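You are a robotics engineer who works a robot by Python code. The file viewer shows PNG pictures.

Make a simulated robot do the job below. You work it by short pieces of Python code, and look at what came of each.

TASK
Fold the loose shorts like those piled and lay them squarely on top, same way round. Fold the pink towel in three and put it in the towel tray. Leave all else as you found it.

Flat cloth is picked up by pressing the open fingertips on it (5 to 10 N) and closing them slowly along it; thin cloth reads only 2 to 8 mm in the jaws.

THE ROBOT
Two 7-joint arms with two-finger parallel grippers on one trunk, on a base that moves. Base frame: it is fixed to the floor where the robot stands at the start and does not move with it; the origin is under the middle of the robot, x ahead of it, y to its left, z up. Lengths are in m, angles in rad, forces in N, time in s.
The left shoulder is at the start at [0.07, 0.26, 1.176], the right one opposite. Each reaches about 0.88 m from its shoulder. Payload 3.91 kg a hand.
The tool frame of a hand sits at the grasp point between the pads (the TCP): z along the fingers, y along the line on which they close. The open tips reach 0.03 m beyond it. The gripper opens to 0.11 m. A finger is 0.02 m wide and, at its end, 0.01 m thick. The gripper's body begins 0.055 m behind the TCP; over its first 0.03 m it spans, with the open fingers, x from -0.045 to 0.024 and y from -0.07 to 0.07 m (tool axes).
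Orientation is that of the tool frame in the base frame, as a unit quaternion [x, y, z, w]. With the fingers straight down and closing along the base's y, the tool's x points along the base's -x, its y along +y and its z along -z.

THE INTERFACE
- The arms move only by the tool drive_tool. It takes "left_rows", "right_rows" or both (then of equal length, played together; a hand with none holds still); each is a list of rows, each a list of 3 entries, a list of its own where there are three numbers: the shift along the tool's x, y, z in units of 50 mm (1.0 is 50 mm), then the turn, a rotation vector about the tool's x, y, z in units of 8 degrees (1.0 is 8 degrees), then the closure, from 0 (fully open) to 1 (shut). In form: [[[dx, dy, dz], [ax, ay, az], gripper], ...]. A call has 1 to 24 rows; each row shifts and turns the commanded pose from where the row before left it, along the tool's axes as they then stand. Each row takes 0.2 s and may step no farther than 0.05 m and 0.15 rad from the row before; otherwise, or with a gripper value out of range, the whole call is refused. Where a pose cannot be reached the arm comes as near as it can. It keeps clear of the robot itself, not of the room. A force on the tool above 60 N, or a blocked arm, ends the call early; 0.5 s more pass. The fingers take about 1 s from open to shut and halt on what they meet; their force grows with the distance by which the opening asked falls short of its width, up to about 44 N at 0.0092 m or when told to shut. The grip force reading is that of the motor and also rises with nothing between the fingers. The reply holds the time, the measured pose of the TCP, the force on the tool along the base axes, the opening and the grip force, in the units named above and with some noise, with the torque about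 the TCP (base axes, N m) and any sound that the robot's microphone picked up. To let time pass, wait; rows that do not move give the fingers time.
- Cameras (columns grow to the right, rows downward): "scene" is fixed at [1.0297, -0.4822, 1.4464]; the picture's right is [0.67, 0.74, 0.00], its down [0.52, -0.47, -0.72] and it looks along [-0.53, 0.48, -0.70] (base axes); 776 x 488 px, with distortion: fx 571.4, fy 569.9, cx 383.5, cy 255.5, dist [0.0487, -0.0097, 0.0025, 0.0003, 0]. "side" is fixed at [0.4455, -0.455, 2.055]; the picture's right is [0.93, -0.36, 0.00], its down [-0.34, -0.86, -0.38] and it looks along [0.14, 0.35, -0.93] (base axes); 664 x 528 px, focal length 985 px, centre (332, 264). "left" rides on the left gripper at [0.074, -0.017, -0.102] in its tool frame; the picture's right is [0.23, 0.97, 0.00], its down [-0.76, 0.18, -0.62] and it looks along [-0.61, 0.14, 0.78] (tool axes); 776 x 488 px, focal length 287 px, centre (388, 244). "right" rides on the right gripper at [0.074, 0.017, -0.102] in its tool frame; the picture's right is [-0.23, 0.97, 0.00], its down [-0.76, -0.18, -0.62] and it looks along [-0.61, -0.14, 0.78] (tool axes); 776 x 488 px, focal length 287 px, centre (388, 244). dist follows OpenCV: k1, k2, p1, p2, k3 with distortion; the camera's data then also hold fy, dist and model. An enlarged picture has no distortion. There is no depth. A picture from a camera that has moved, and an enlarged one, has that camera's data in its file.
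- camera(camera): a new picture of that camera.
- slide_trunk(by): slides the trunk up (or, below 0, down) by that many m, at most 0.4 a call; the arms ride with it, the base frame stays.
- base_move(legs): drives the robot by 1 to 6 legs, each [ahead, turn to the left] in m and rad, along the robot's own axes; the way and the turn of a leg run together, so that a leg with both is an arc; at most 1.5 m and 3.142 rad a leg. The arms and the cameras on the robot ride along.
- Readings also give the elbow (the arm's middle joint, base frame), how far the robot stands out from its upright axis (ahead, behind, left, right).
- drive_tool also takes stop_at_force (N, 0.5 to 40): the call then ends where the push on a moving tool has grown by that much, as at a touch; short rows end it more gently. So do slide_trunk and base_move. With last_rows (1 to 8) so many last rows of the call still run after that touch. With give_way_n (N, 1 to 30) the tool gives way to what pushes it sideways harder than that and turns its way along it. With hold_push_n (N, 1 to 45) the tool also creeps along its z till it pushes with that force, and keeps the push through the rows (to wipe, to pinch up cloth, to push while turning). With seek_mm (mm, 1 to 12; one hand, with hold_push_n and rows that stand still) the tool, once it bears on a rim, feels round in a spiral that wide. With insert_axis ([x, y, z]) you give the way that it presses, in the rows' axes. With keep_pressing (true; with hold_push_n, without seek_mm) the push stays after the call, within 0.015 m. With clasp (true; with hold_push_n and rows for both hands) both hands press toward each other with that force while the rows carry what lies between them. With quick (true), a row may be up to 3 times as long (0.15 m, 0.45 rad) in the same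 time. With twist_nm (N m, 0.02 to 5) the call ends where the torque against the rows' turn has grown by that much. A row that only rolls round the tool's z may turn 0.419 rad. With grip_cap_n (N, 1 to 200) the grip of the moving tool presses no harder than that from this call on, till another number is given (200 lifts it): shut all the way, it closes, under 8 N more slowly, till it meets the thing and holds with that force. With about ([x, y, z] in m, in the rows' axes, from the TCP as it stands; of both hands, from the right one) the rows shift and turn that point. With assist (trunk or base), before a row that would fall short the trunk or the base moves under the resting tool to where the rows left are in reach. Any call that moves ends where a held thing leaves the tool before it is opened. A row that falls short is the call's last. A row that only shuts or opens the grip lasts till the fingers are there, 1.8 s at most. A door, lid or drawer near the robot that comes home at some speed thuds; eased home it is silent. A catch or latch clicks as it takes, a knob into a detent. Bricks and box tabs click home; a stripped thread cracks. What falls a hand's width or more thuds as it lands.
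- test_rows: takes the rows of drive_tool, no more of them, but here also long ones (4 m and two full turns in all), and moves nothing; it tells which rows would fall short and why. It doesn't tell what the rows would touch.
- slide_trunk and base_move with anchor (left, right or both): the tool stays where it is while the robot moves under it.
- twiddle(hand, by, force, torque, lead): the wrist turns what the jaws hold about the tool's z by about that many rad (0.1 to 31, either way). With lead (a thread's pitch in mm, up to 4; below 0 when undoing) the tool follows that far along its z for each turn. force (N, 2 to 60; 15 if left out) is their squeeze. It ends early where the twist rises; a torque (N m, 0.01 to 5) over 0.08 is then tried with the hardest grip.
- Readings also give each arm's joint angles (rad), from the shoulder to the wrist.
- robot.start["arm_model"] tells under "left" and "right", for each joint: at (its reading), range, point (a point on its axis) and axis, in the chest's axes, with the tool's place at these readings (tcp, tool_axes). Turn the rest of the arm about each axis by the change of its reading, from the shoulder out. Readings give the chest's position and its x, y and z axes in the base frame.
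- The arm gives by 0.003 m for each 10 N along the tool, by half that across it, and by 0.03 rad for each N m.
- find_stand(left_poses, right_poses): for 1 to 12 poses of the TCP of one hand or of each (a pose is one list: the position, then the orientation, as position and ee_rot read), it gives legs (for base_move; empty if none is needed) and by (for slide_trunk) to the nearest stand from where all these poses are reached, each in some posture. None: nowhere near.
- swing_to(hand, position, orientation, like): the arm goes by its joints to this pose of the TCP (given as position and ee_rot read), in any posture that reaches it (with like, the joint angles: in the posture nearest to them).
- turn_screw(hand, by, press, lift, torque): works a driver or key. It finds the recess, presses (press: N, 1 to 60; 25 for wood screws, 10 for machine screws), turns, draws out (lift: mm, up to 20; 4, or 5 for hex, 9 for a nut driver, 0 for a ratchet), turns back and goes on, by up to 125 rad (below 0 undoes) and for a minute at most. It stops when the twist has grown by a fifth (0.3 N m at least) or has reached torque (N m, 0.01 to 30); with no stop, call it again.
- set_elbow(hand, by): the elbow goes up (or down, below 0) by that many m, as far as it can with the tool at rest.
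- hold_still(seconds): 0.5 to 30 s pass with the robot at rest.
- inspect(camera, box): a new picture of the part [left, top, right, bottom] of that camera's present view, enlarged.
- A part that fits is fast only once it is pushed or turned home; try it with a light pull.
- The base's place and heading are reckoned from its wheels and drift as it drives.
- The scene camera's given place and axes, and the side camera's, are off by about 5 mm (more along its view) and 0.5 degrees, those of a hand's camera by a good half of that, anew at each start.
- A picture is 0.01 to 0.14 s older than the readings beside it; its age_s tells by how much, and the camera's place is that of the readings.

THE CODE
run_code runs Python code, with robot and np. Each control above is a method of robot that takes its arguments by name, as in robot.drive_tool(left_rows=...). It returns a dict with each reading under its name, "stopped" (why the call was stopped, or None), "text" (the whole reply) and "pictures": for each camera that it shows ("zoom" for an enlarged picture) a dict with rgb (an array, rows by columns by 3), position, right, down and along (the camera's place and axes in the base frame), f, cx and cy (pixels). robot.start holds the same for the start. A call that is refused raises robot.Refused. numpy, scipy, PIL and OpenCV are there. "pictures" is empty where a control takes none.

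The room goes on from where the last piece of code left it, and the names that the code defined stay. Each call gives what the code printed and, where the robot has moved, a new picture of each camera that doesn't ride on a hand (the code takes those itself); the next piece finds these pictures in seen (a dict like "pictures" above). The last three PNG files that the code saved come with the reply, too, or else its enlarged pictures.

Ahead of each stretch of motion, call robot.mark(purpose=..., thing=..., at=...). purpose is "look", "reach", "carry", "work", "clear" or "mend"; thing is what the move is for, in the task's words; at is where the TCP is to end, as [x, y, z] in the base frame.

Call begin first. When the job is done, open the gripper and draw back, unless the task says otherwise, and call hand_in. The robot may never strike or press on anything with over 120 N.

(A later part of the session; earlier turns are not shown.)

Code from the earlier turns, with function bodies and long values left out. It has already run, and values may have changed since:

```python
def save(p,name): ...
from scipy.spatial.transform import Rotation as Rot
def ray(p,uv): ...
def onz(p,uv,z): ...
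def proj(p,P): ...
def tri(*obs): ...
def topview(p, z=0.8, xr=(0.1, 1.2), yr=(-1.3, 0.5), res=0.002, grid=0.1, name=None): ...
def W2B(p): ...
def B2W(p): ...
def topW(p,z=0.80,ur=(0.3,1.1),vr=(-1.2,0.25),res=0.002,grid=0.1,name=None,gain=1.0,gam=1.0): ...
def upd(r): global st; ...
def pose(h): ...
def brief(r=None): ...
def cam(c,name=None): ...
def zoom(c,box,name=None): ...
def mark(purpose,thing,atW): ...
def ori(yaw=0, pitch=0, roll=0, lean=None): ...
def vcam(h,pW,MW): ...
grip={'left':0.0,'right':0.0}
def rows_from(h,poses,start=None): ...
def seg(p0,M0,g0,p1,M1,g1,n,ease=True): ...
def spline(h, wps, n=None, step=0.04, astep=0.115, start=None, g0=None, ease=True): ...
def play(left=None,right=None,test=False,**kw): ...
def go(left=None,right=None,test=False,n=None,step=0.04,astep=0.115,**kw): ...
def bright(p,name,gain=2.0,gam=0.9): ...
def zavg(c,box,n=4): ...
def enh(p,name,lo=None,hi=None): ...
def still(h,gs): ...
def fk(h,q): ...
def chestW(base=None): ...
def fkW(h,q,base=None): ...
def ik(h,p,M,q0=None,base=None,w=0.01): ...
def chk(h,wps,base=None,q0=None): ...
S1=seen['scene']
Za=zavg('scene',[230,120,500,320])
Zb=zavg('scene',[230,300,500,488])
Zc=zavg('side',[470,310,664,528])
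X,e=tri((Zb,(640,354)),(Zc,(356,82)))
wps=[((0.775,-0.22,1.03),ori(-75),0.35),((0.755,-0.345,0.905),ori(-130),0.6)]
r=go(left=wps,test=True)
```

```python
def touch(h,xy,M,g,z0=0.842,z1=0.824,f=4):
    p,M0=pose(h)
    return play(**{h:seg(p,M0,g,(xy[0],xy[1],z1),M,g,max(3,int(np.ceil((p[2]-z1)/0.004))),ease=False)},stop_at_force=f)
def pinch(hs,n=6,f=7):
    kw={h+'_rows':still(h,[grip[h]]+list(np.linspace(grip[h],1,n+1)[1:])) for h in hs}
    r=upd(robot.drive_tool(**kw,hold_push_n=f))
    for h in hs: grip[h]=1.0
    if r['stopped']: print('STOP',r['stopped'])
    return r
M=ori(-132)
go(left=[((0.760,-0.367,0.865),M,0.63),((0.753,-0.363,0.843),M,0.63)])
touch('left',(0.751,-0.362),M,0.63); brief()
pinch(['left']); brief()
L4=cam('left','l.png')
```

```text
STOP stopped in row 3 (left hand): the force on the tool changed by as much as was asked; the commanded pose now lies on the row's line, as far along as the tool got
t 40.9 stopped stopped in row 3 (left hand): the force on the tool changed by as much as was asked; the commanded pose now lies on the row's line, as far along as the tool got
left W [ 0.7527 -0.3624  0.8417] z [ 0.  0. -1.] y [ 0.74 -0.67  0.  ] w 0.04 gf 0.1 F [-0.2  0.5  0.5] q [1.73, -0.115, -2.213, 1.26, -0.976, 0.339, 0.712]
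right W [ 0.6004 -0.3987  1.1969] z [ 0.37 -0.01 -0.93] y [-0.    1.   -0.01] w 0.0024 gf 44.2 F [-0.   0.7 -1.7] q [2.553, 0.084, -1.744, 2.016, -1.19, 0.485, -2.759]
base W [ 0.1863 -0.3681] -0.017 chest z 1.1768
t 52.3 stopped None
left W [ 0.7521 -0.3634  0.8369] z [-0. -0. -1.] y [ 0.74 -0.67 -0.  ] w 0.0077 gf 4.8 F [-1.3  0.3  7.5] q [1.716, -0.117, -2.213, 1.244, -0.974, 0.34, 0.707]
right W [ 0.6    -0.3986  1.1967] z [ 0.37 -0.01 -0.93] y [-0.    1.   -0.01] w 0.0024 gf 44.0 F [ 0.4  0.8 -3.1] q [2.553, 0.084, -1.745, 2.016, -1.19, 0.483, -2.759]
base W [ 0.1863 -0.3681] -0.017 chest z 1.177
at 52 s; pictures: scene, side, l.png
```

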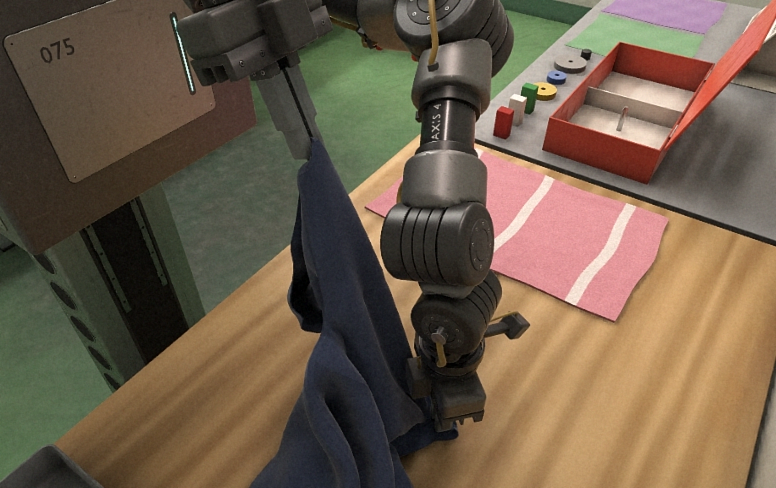

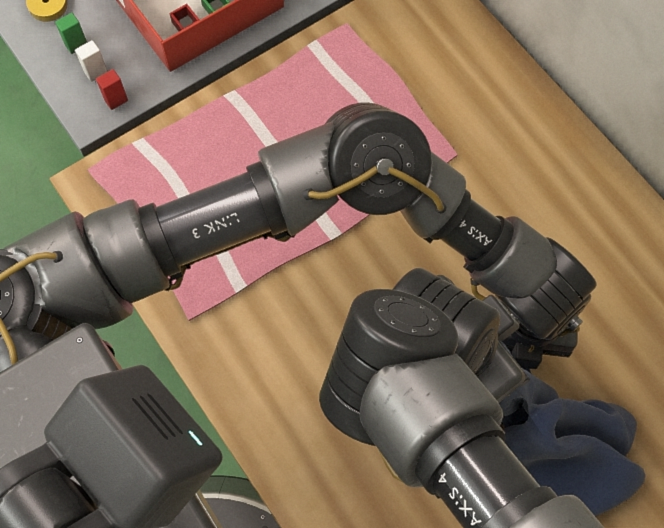

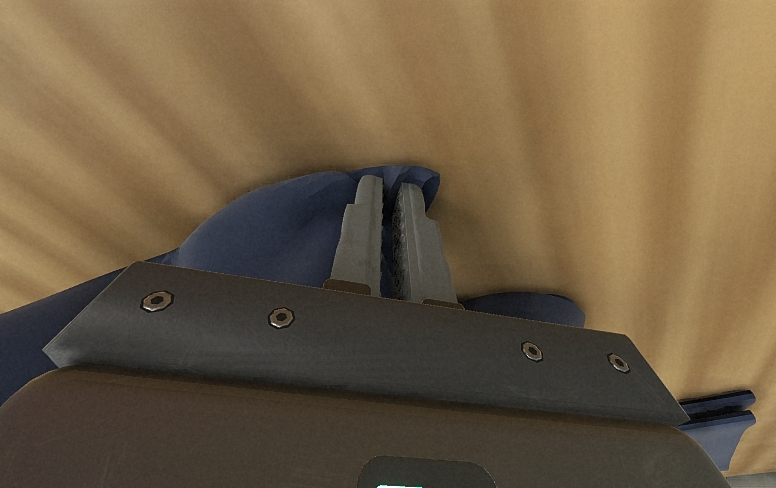

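```python
r=upd(robot.hold_still(seconds=0.5)); brief()
Zf=zavg('left',[320,130,460,240]); enh(Zf,'z1.png')
```

```text
t 53.0 stopped None
left W [ 0.7521 -0.3634  0.8369] z [-0. -0. -1.] y [ 0.74 -0.67 -0.  ] w 0.0077 gf 5.1 F [-1.2  0.5  7.3] q [1.716, -0.117, -2.213, 1.244, -0.976, 0.339, 0.707]
right W [ 0.6    -0.3986  1.1966] z [ 0.37 -0.01 -0.93] y [-0.    1.   -0.01] w 0.0024 gf 44.3 F [ 0.4  0.8 -3.1] q [2.553, 0.084, -1.745, 2.016, -1.19, 0.483, -2.759]
base W [ 0.1863 -0.3681] -0.017 chest z 1.1769
at 53 s; pictures: scene, side, z1.png
```

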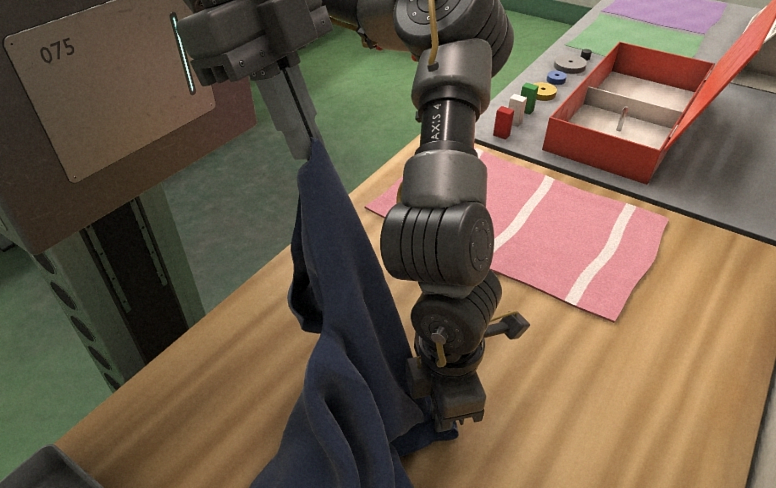

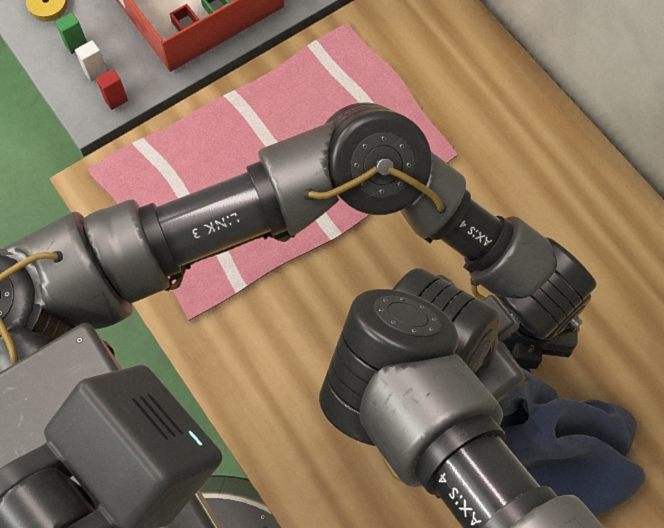

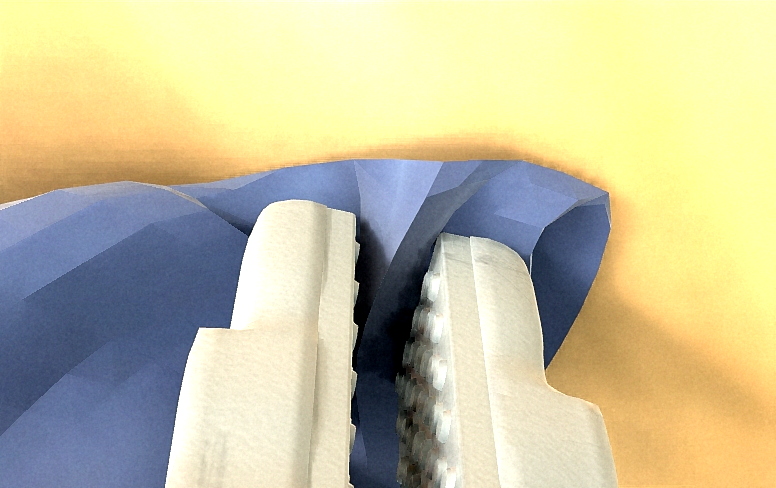

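```python
r=upd(robot.drive_tool(left_rows=still('left',[1,1]))); print(r['text']); brief()
Zf=zavg('left',[320,130,460,240]); enh(Zf,'z1.png')
```

```text
t: 53.5
left_position: [0.8157, -0.1799, 0.8369]
left_ee_rot: [0.859, 0.511, -0.002, 0.001]
left_wrist_force: [-1.4, 0.2, 7.8]
left_mean force: [-1.46, 0.19, 7.59]
left_torque: [0.02, 0.02, 0.0]
left_gripper_width: 0.0077
left_grasp_force: 4.8
left_joint angles: [1.716, -0.117, -2.213, 1.244, -0.976, 0.339, 0.707]
left_elbow: [0.656, -0.035, 1.212]
right_position: [0.6758, -0.2493, 1.1966]
right_ee_rot: [-0.115, 0.975, 0.019, 0.19]
right_wrist_force: [0.3, 1.0, -3.2]
right_mean force: [0.24, 0.95, -3.11]
right_torque: [-0.1, 0.03, -0.05]
right_gripper_width: 0.0024
right_grasp_force: 44.2
right_joint angles: [2.553, 0.084, -1.745, 2.016, -1.19, 0.483, -2.759]
right_elbow: [0.6, -0.511, 1.49]
left joints allow a turn about the tool's z of: [3.84, -2.618]
trunk travel left (down, up): [-0.687, 0.253]
robot x, y, heading: [0.2662, -0.3151, 0.216]
stands out: [0.62, 0.28, 0.32, 0.33]
chest position: [0.2651, -0.3158, 1.1769]
chest axes: [[0.977, 0.2131, 0.0003], [-0.2131, 0.977, -0.0001], [-0.0003, 0.0, 1.0]]
t 53.5 stopped None
left W [ 0.7521 -0.3634  0.8369] z [-0. -0. -1.] y [ 0.74 -0.67 -0.  ] w 0.0077 gf 4.8 F [-1.3  0.5  7.8] q [1.716, -0.117, -2.213, 1.244, -0.976, 0.339, 0.707]
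right W [ 0.6    -0.3986  1.1966] z [ 0.37 -0.01 -0.93] y [-0.    1.   -0.01] w 0.0024 gf 44.2 F [ 0.5  0.9 -3.2] q [2.553, 0.084, -1.745, 2.016, -1.19, 0.483, -2.759]
base W [ 0.1863 -0.3681] -0.017 chest z 1.1769
at 54 s; pictures: scene, side, z1.png
```

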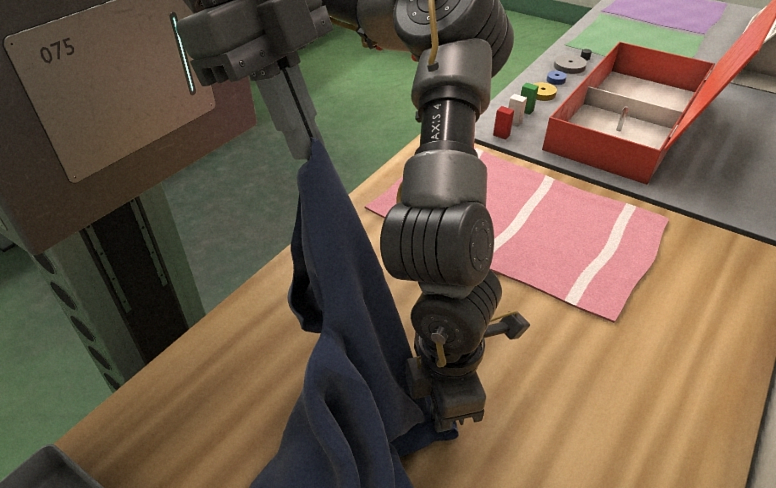

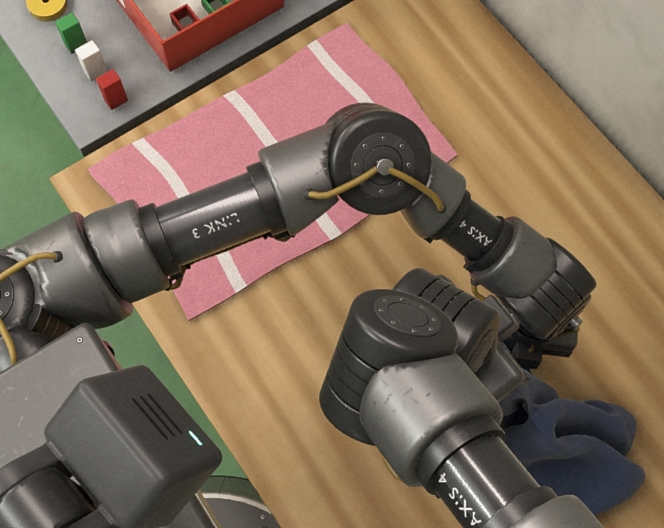

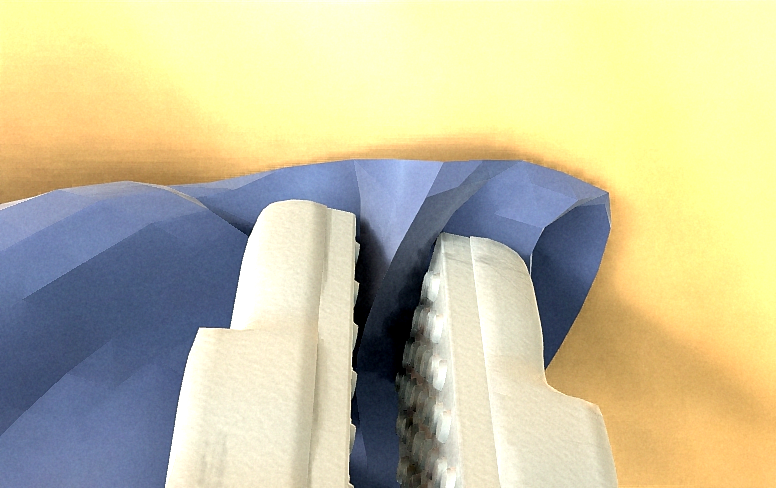

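```python
r=upd(robot.drive_tool(left_rows=still('left',[1,1,1]),grip_cap_n=40)); brief()
```

```text
t 54.2 stopped None
left W [ 0.7521 -0.3634  0.8369] z [-0. -0. -1.] y [ 0.74 -0.67 -0.  ] w 0.0077 gf 4.4 F [-1.4  0.4  7.7] q [1.716, -0.117, -2.213, 1.244, -0.976, 0.339, 0.707]
right W [ 0.6    -0.3986  1.1966] z [ 0.37 -0.01 -0.93] y [-0.    1.   -0.01] w 0.0024 gf 44.1 F [ 0.5  0.8 -3.1] q [2.553, 0.084, -1.745, 2.016, -1.19, 0.483, -2.759]
base W [ 0.1863 -0.3681] -0.017 chest z 1.1769
at 54 s; pictures: scene, side
```

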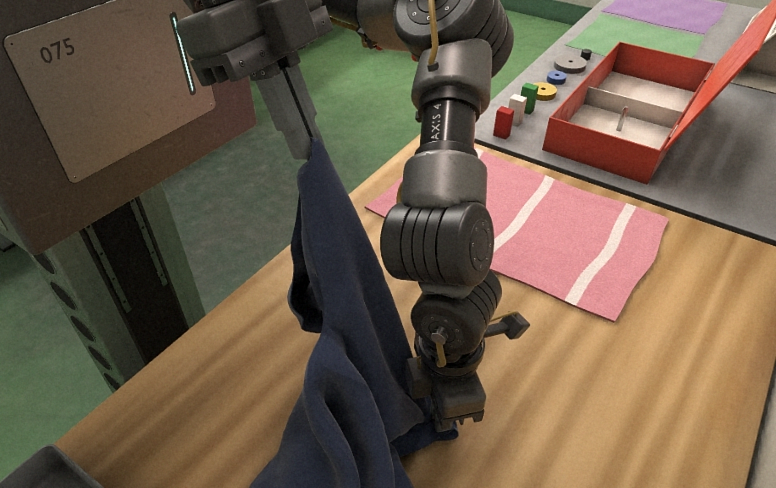

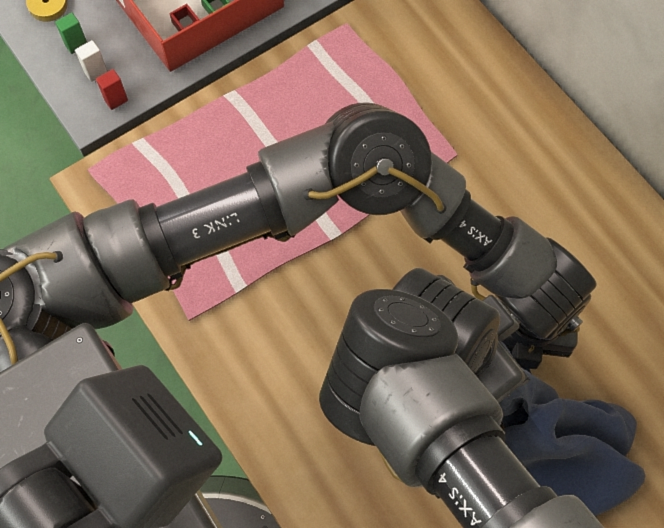

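```python
mark('mend','loose shorts',[0.752,-0.363,0.837])
r=upd(robot.drive_tool(left_rows=still('left',[0.88,1,1]),grip_cap_n=200)); brief()
Zf=zavg('left',[320,130,460,240]); enh(Zf,'z1.png')
```

```text
t 65.0 stopped None
left W [ 0.7528 -0.3639  0.8379] z [-0.01 -0.   -1.  ] y [ 0.75 -0.67 -0.01] w 0.0029 gf 15.2 F [-0.8 -0.2  3.9] q [1.716, -0.119, -2.211, 1.237, -0.977, 0.351, 0.702]
right W [ 0.6003 -0.3988  1.1966] z [ 0.37 -0.01 -0.93] y [-0.    1.   -0.01] w 0.0024 gf 43.8 F [ 0.4  0.8 -2.8] q [2.553, 0.084, -1.745, 2.016, -1.19, 0.483, -2.759]
base W [ 0.1863 -0.3681] -0.017 chest z 1.1769
at 65 s; pictures: scene, side, z1.png
```

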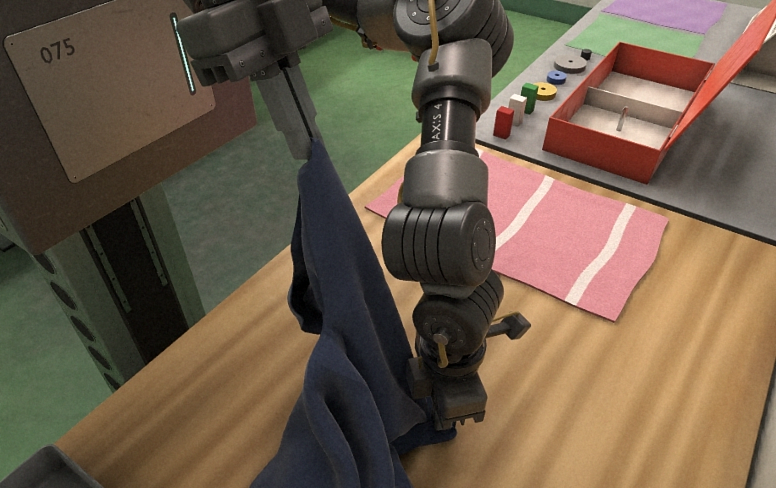

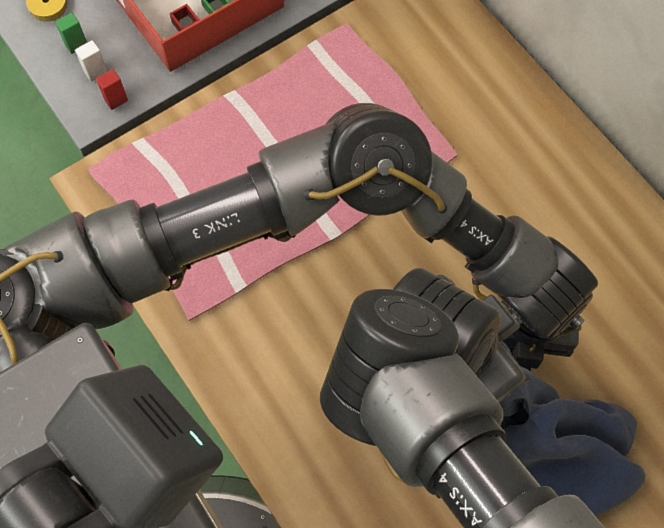

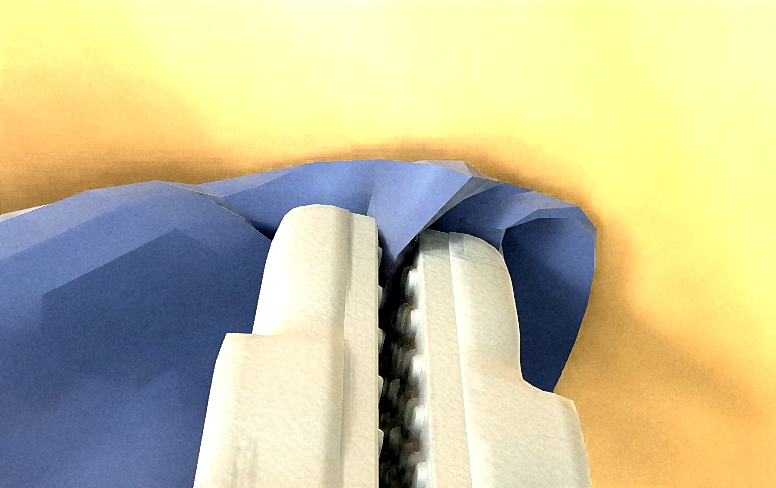

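```python
mark('work','loose shorts',[0.72,-0.27,1.05])
go(left=[((0.750,-0.36,0.88),ori(-130),1),((0.72,-0.27,1.05),ori(-110),1)],step=0.03); brief()
L5=cam('left','l.png')
b=(0.1863,-0.3681,-0.017,1.177+0.22)
chk('left',[((0.66,-0.23,1.37),ori(-95,5),1),((0.64,-0.22,1.50),ori(-90,20),1)],base=b)
chk('right',[((0.60,-0.48,1.40),ori(-30,0),1),((0.60,-0.55,1.33),ori(-60,-40),1),((0.62,-0.58,1.25),ori(-90,-80),1),((0.62,-0.33,1.12),ori(-90,-80),1)],base=b)
```

```text
t 67.3 stopped None
left W [ 0.7179 -0.2695  1.0461] z [ 0.02 -0.   -1.  ] y [ 0.94 -0.35  0.02] w 0.0027 gf 13.9 F [ 0.   0.  -0.9] q [2.101, 0.213, -1.972, 1.676, -1.236, 0.471, 1.101]
right W [ 0.6004 -0.3983  1.197 ] z [ 0.37 -0.01 -0.93] y [-0.    1.   -0.01] w 0.0024 gf 43.9 F [-0.   0.7 -1.1] q [2.553, 0.084, -1.744, 2.018, -1.19, 0.483, -2.758]
base W [ 0.1863 -0.3681] -0.017 chest z 1.1774
left [ 0.66 -0.23  1.37] q [ 2.29  0.41 -1.83  1.86 -1.33  0.66  1.4 ] err 0.000 0.00 elbow [0.54 0.01 1.63]
left [ 0.64 -0.22  1.5 ] q [ 2.46  0.53 -1.72  1.71 -1.37  0.91  1.39] err 0.000 0.00 elbow [0.48 0.05 1.66]
right [ 0.6  -0.48  1.4 ] q [ 2.43  0.29 -1.81  1.95 -1.26  0.77 -2.52] err 0.000 0.00 elbow [ 0.5  -0.71  1.67]
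right [ 0.6  -0.55  1.33] q [ 2.05  0.81 -1.76  2.01 -0.97  0.86 -2.15] err 0.000 0.00 elbow [ 0.5  -0.89  1.52]
right [ 0.62 -0.58  1.25] q [ 1.47  1.21 -1.78  2.07 -0.12  0.68 -1.95] err 0.000 0.00 elbow [ 0.41 -0.97  1.37]
right [ 0.62 -0.33  1.12] q [ 1.15  0.55 -1.8   1.89  0.04  0.16 -2.1 ] err 0.000 0.00 elbow [ 0.56 -0.81  1.25]
at 67 s; pictures: scene, side, l.png
```

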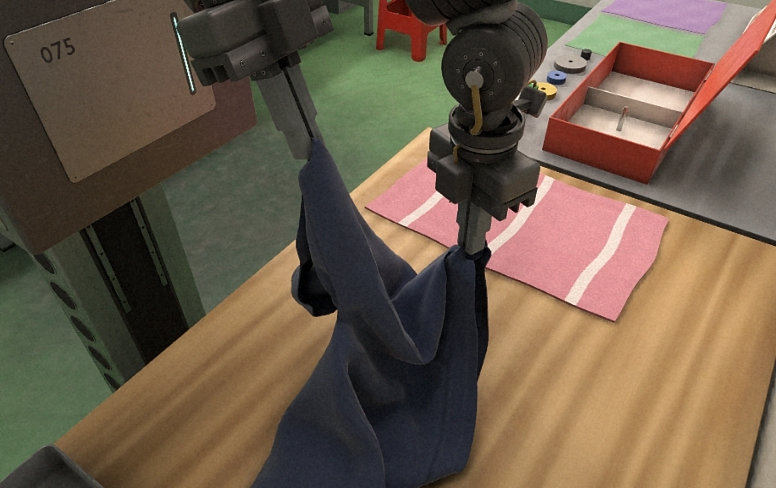

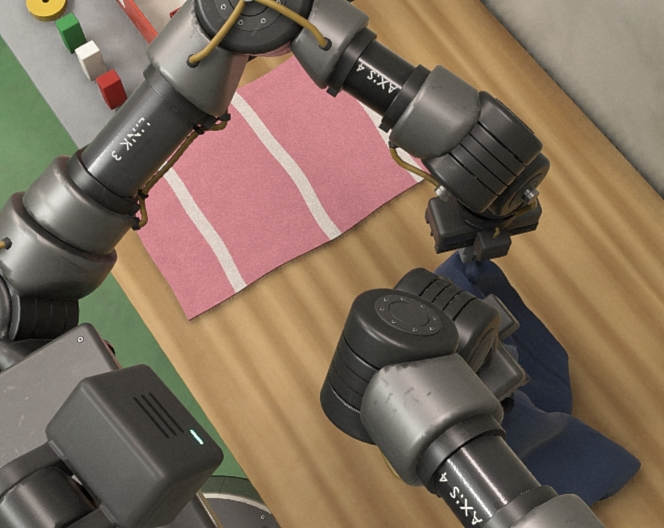

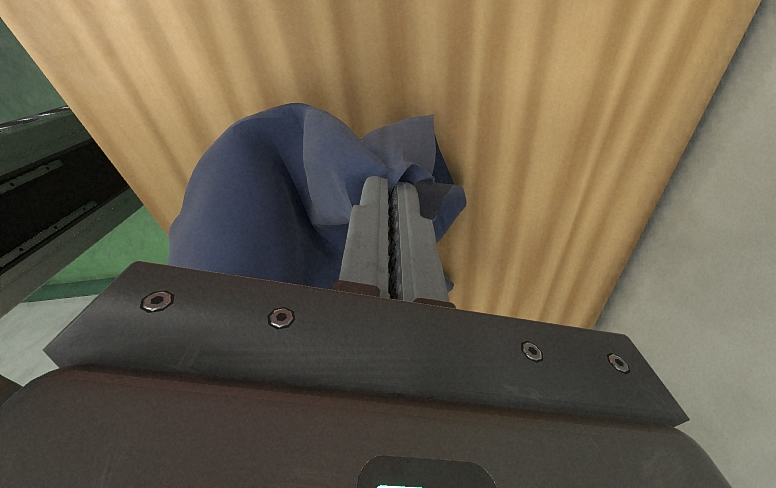

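```python
Za=zavg('scene',[380,220,560,400]); enh(Za,'z1.png')
Zb=zavg('scene',[240,300,540,488]); enh(Zb,'z2.png')
Zc=zavg('left',[280,80,500,260]); enh(Zc,'z3.png')
```

```text
at 70 s; pictures: z1.png, z2.png, z3.png
```

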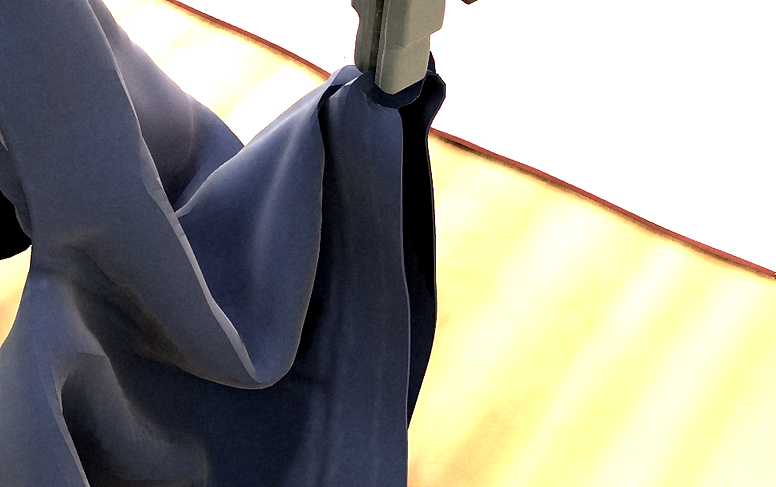

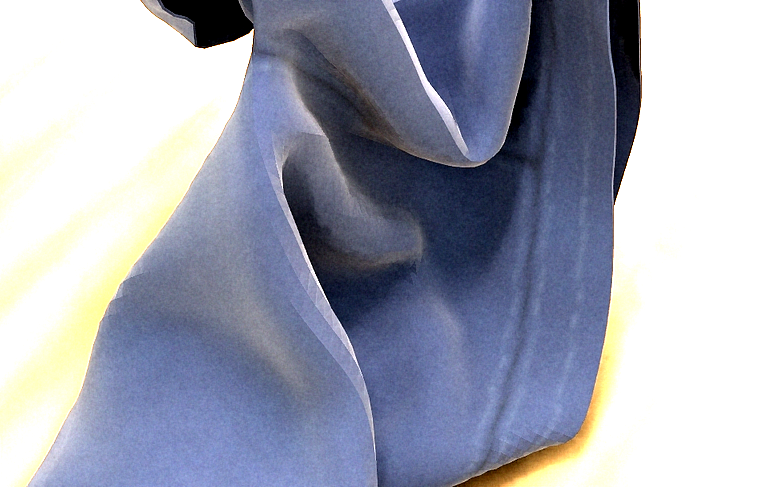

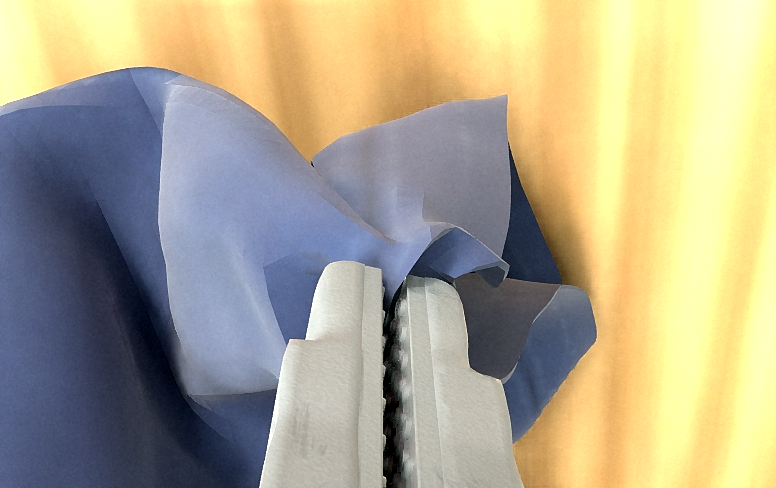

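```python
mark('work','loose shorts',[0.66,-0.23,1.47])
Lw=[((0.69,-0.24,1.16),ori(-100,3),1),((0.66,-0.23,1.25),ori(-90,12),1)]
Rw=[((0.59,-0.43,1.17),ori(-5,15),1),((0.585,-0.46,1.15),ori(-15,8),0.3)]
r=go(left=Lw,right=Rw,test=True)
if 'every row' in r['text']:
    go(left=Lw,right=Rw,step=0.03); brief()
    upd(robot.slide_trunk(by=0.22)); brief()
    Rw=[((0.59,-0.55,1.31),ori(-55,-35),0),((0.62,-0.58,1.22),ori(-90,-80),0)]
    r=go(right=Rw,test=True)
```

```text
every row is in reach
t 72.1 stopped None
left W [ 0.6604 -0.2302  1.2512] z [-0.01 -0.2  -0.98] y [ 1.    0.   -0.01] w 0.0027 gf 13.9 F [-0.4 -0.  -2.2] q [2.539, 0.389, -1.986, 1.679, -1.218, 0.941, 1.381]
right W [ 0.5846 -0.46    1.1499] z [ 0.13 -0.04 -0.99] y [ 0.26  0.97 -0.  ] w 0.0776 gf 0.0 F [-0.   0.3  0.2] q [2.435, 0.229, -1.78, 2.108, -1.19, 0.595, -2.562]
base W [ 0.1863 -0.3681] -0.017 chest z 1.1763
t 75.3 stopped None
left W [ 0.6621 -0.231   1.4699] z [-0.01 -0.2  -0.98] y [ 1.    0.   -0.01] w 0.0027 gf 13.5 F [-0.2  0.1 -2.6] q [2.534, 0.389, -1.983, 1.679, -1.218, 0.935, 1.382]
right W [ 0.5861 -0.4598  1.3687] z [ 0.13 -0.04 -0.99] y [ 0.26  0.97 -0.  ] w 0.0776 gf 0.1 F [-0.   0.3  0.2] q [2.431, 0.227, -1.784, 2.11, -1.187, 0.59, -2.562]
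base W [ 0.1863 -0.3681] -0.017 chest z 1.3976
every row is in reach
at 75 s; pictures: scene, side
```

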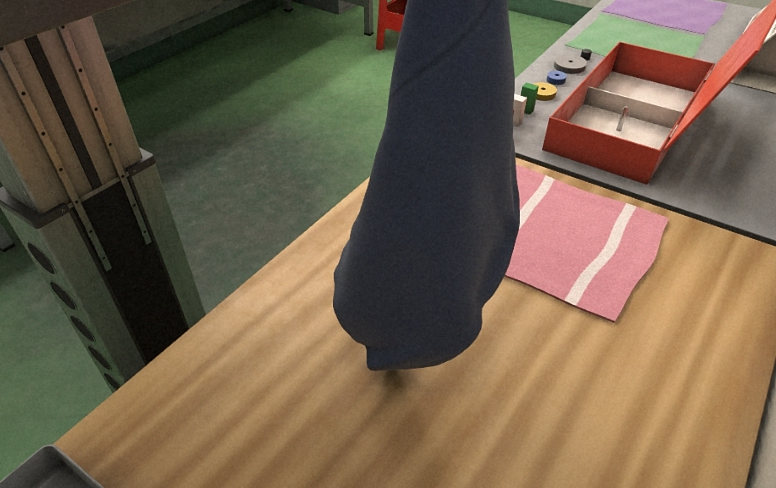

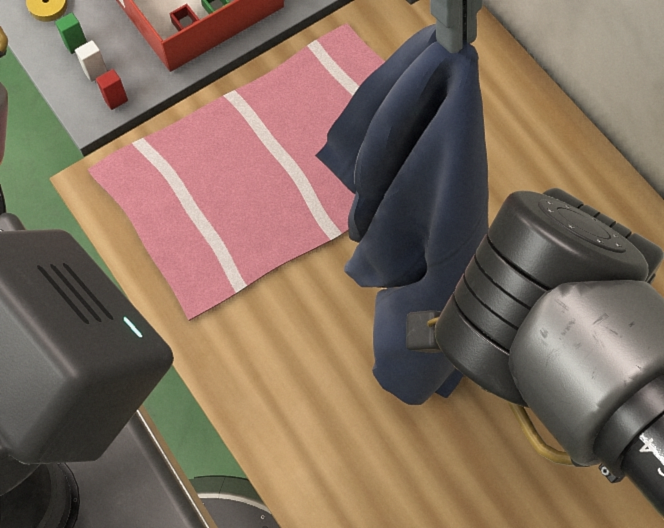

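```python
mark('reach','loose shorts',[0.64,-0.33,1.10])
go(right=Rw,astep=0.125); brief()
R6=cam('right','r.png')
Za=zavg('scene',[280,0,580,380]); enh(Za,'z1.png')
Zb=zavg('side',[290,0,530,420]); enh(Zb,'z2.png')
```

```text
t 79.7 stopped None
left W [ 0.6616 -0.2313  1.4707] z [-0.01 -0.2  -0.98] y [ 1.    0.   -0.01] w 0.0027 gf 14.4 F [-0.3 -0.1 -2.8] q [2.536, 0.387, -1.984, 1.677, -1.22, 0.939, 1.379]
right W [ 0.6186 -0.5805  1.2202] z [ 0.    0.99 -0.17] y [ 1. -0. -0.] w 0.1095 gf 0.0 F [-2.   0.8 -3.4] q [1.379, 1.189, -1.761, 2.037, -0.124, 0.679, -2.018]
base W [ 0.1863 -0.3681] -0.017 chest z 1.397
at 80 s; pictures: scene, side, r.png, z1.png, z2.png
```

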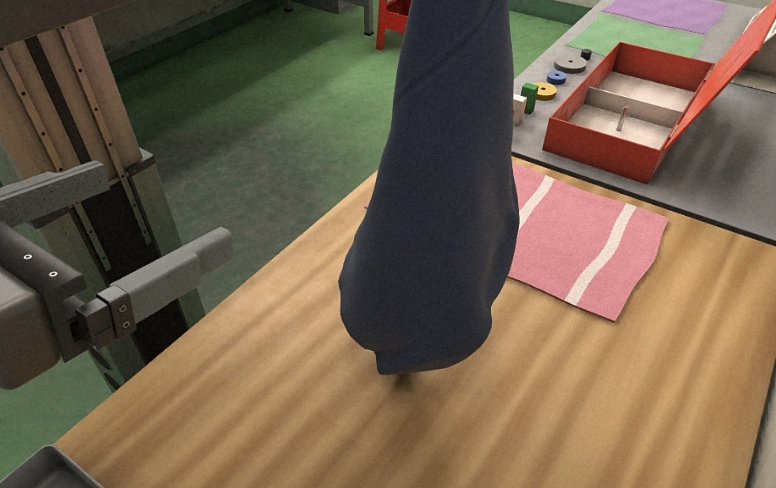

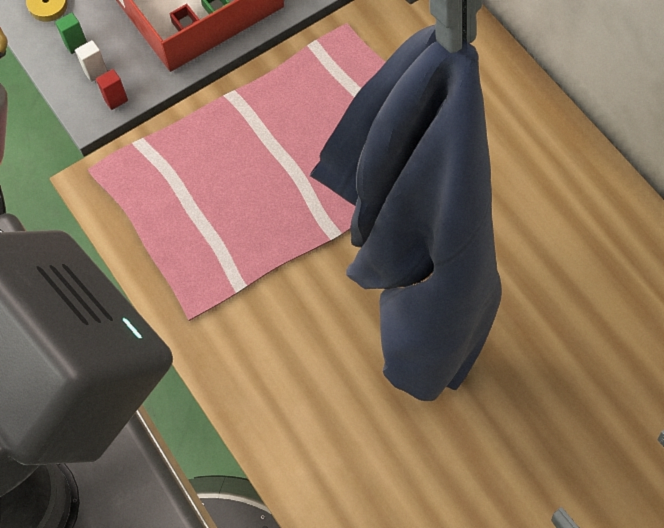

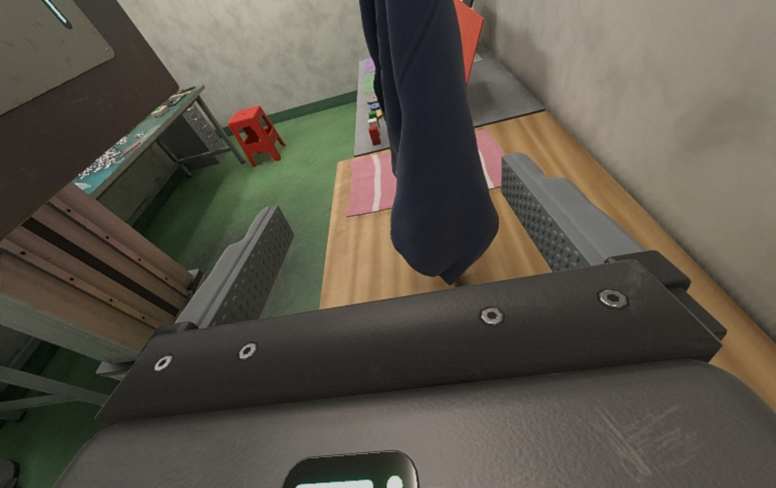

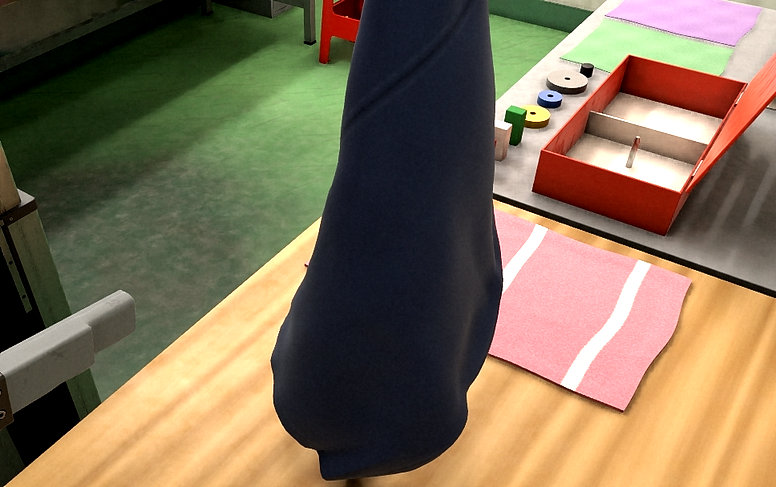

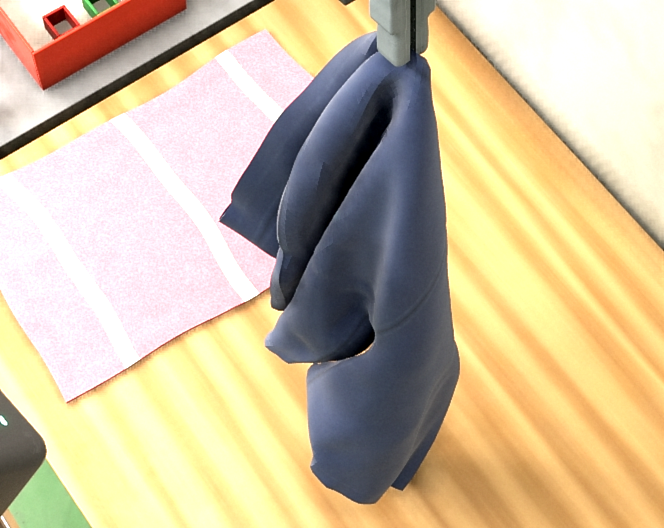

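```python
L6=cam('left','l.png')
Za=zavg('side',[300,20,490,270],n=1); enh(Za,'z1.png')
Zb=zavg('left',[200,0,600,270],n=1); enh(Zb,'z2.png')
```

```text
at 80 s; pictures: l.png, z1.png, z2.png
```

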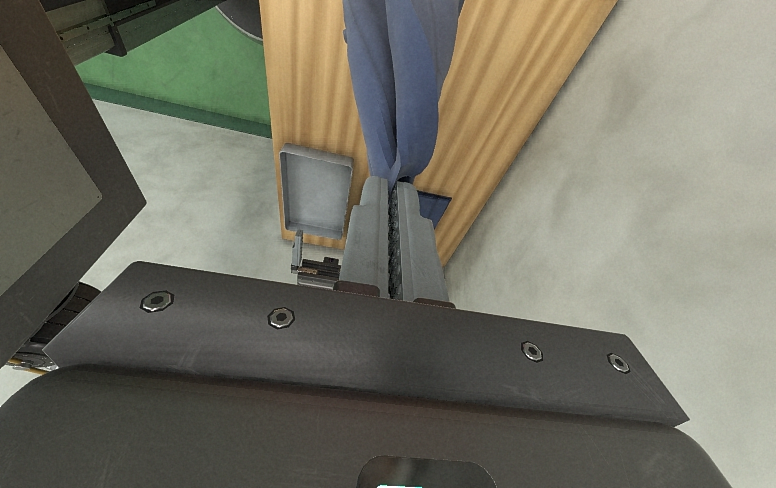

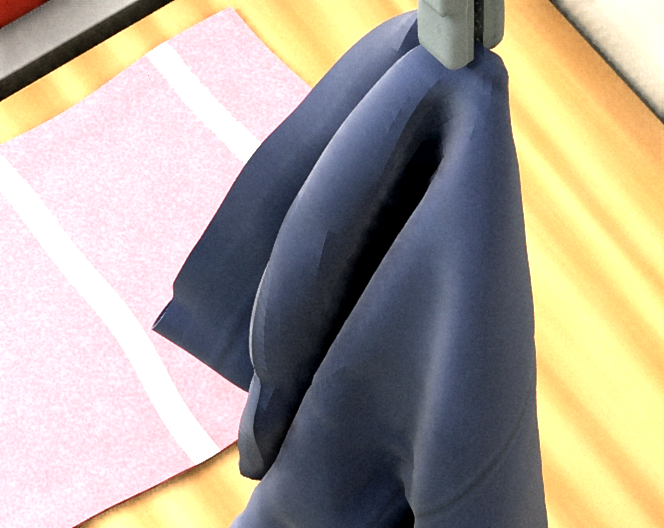

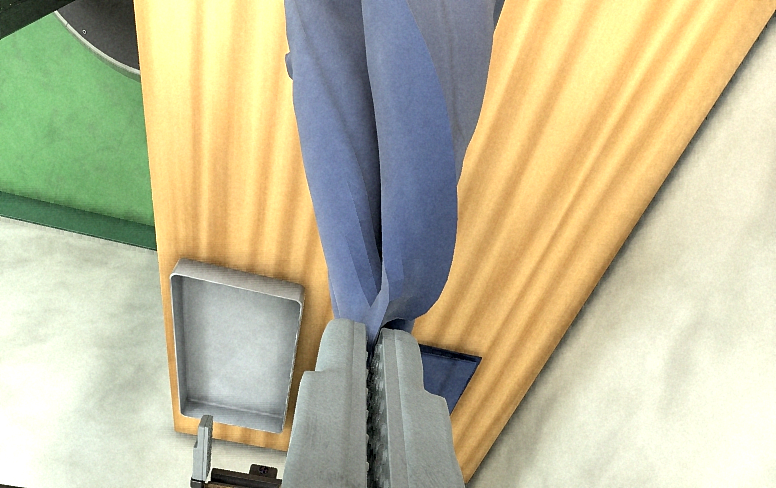

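```python
p,M=pose('left'); tip=p+0.03*M[:,2]
print('tip',tip,'proj side',proj(seen['side'],W2B(tip)),proj(Za,W2B(tip)))
for z in (1.2,1.15,1.1,1.05,1.0):
    X=B2W(onz(Za,(153,328),z)); print(X,np.linalg.norm(X-tip),np.degrees(np.arctan2(X[1]-tip[1],X[0]-tip[0])))
for uv in [(250,475),(237,520)]:
    for z in (1.15,1.05,1.0): 
        X=B2W(onz(Za,uv,z)); print(uv,X,np.linalg.norm(X-tip))
Zc=zavg('right',[330,0,530,290],n=2); enh(Zc,'z1.png')
```

```text
tip [ 0.6614 -0.2374  1.4413] proj side [[464.5832  27.0959]] [[478.9084  14.9714]]
[ 0.563  -0.1683  1.2   ] 0.269612694250224 144.8891251299312
[ 0.5768 -0.1462  1.15  ] 0.31678286306221304 132.8544007523174
[ 0.5905 -0.1241  1.1   ] 0.366554296842449 122.04329672276711
[ 0.6042 -0.1021  1.05  ] 0.4179988223813237 112.90362914158
[ 0.6179 -0.08    1.    ] 0.4705680304328228 105.43457923565003
(250, 475) [ 0.5707 -0.237   1.15  ] 0.30510468180468064
(250, 475) [ 0.5975 -0.2029  1.05  ] 0.39800412039262245
(250, 475) [ 0.6109 -0.1858  1.    ] 0.44718698462294415
(237, 520) [ 0.5525 -0.2523  1.15  ] 0.31138308808694887
(237, 520) [ 0.5772 -0.2199  1.05  ] 0.40065640019479093
(237, 520) [ 0.5896 -0.2037  1.    ] 0.4483922845720975
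at 80 s; pictures: z1.png
```

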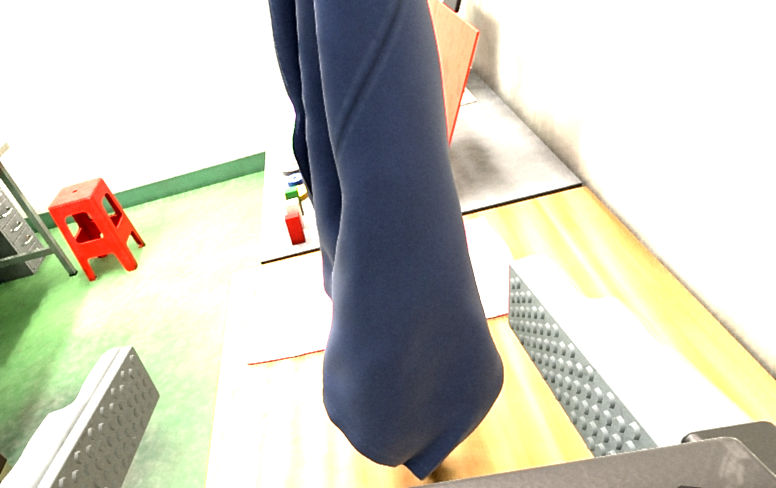

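```python
def spin(h,ang,n):
    p,M=pose(h); out=[]
    for i in range(1,n+1):
        s=i/n; s=0.4*s+0.6*(0.5-0.5*np.cos(np.pi*s))
        out.append((p,M@Rot.from_euler('z',ang*s,degrees=True).as_matrix(),grip[h]))
    return out
mark('work','loose shorts',pose('left')[0])
path=spin('left',205,20)
r=play(left=path,test=True)
if 'every row' in r['text']:
    play(left=path); upd(robot.hold_still(seconds=1.5)); brief()
    R7=cam('right','r.png')
    Za=zavg('scene',[250,0,600,380],n=1); enh(Za,'z1.png')
    Zb=zavg('side',[340,0,664,420],n=1); enh(Zb,'z2.png')
```

```text
every row is in reach
t 86.0 stopped None
left W [ 0.6614 -0.2307  1.4707] z [-0.01 -0.21 -0.98] y [-0.91  0.41 -0.08] w 0.0029 gf 15.0 F [-0.5 -0.2 -2.7] q [2.628, 0.361, -2.155, 1.71, -1.0, 0.993, -2.108]
right W [ 0.6189 -0.5805  1.2204] z [ 0.    0.98 -0.17] y [ 1. -0. -0.] w 0.1095 gf 0.1 F [-1.8  0.5 -3.7] q [1.381, 1.187, -1.761, 2.037, -0.126, 0.679, -2.016]
base W [ 0.1863 -0.3681] -0.017 chest z 1.3967
at 87 s; pictures: scene, side, r.png, z1.png, z2.png
```

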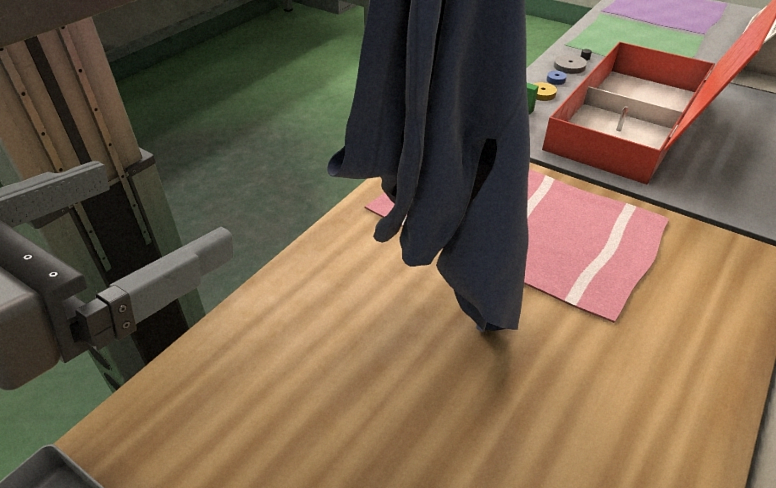

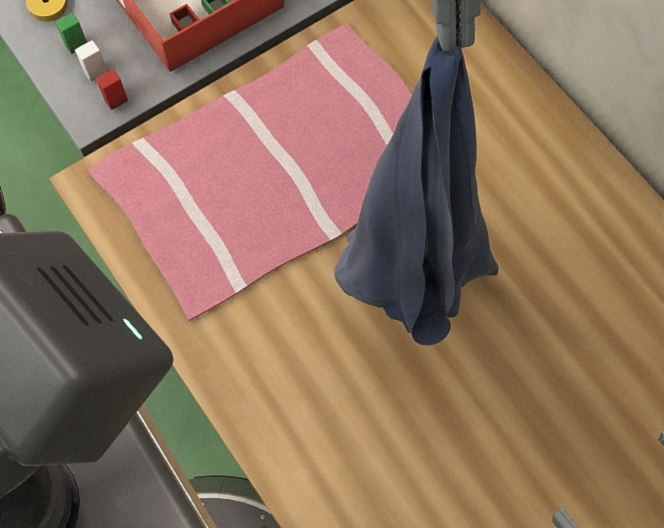

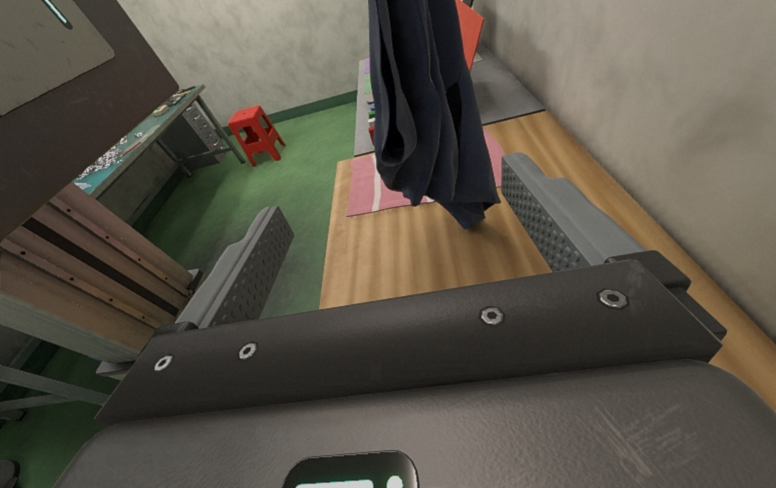

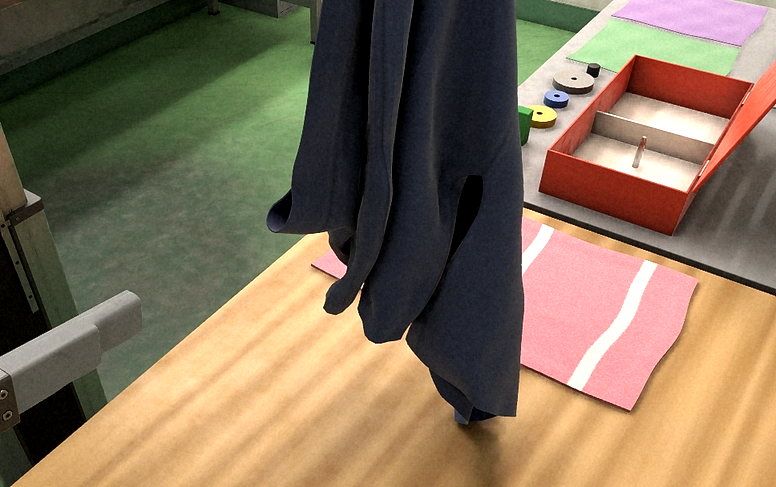

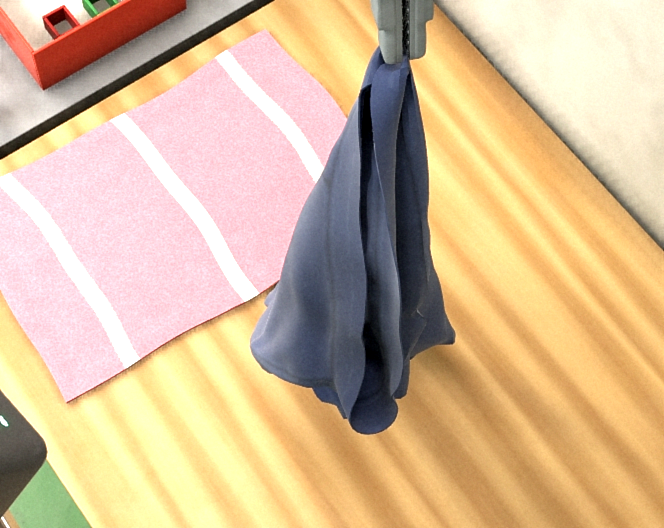

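```python
Za=zavg('scene',[300,90,440,200],n=3); enh(Za,'z1.png')
Zb=zavg('side',[375,260,485,360],n=3); enh(Zb,'z2.png')
Zc=zavg('right',[345,80,465,200],n=3); enh(Zc,'z3.png')
X,e=tri((seen['scene'],(330,173)),(seen['side'],(430,344))); print(B2W(X),e)
X,e=tri((R7,(390,166)),(seen['side'],(430,344))); print(B2W(X),e)
X,e=tri((R7,(390,166)),(seen['scene'],(330,173))); print(B2W(X),e)
```

```text
[ 0.5807 -0.3534  1.108 ] [0.00017189083889238577, 0.0001718908388924159]
[ 0.5943 -0.3475  1.0966] [0.010827670861740605, 0.010827670861740687]
[ 0.6068 -0.3836  1.1308] [0.00489587287502091, 0.004895872875020703]
at 87 s; pictures: z1.png, z2.png, z3.png
```

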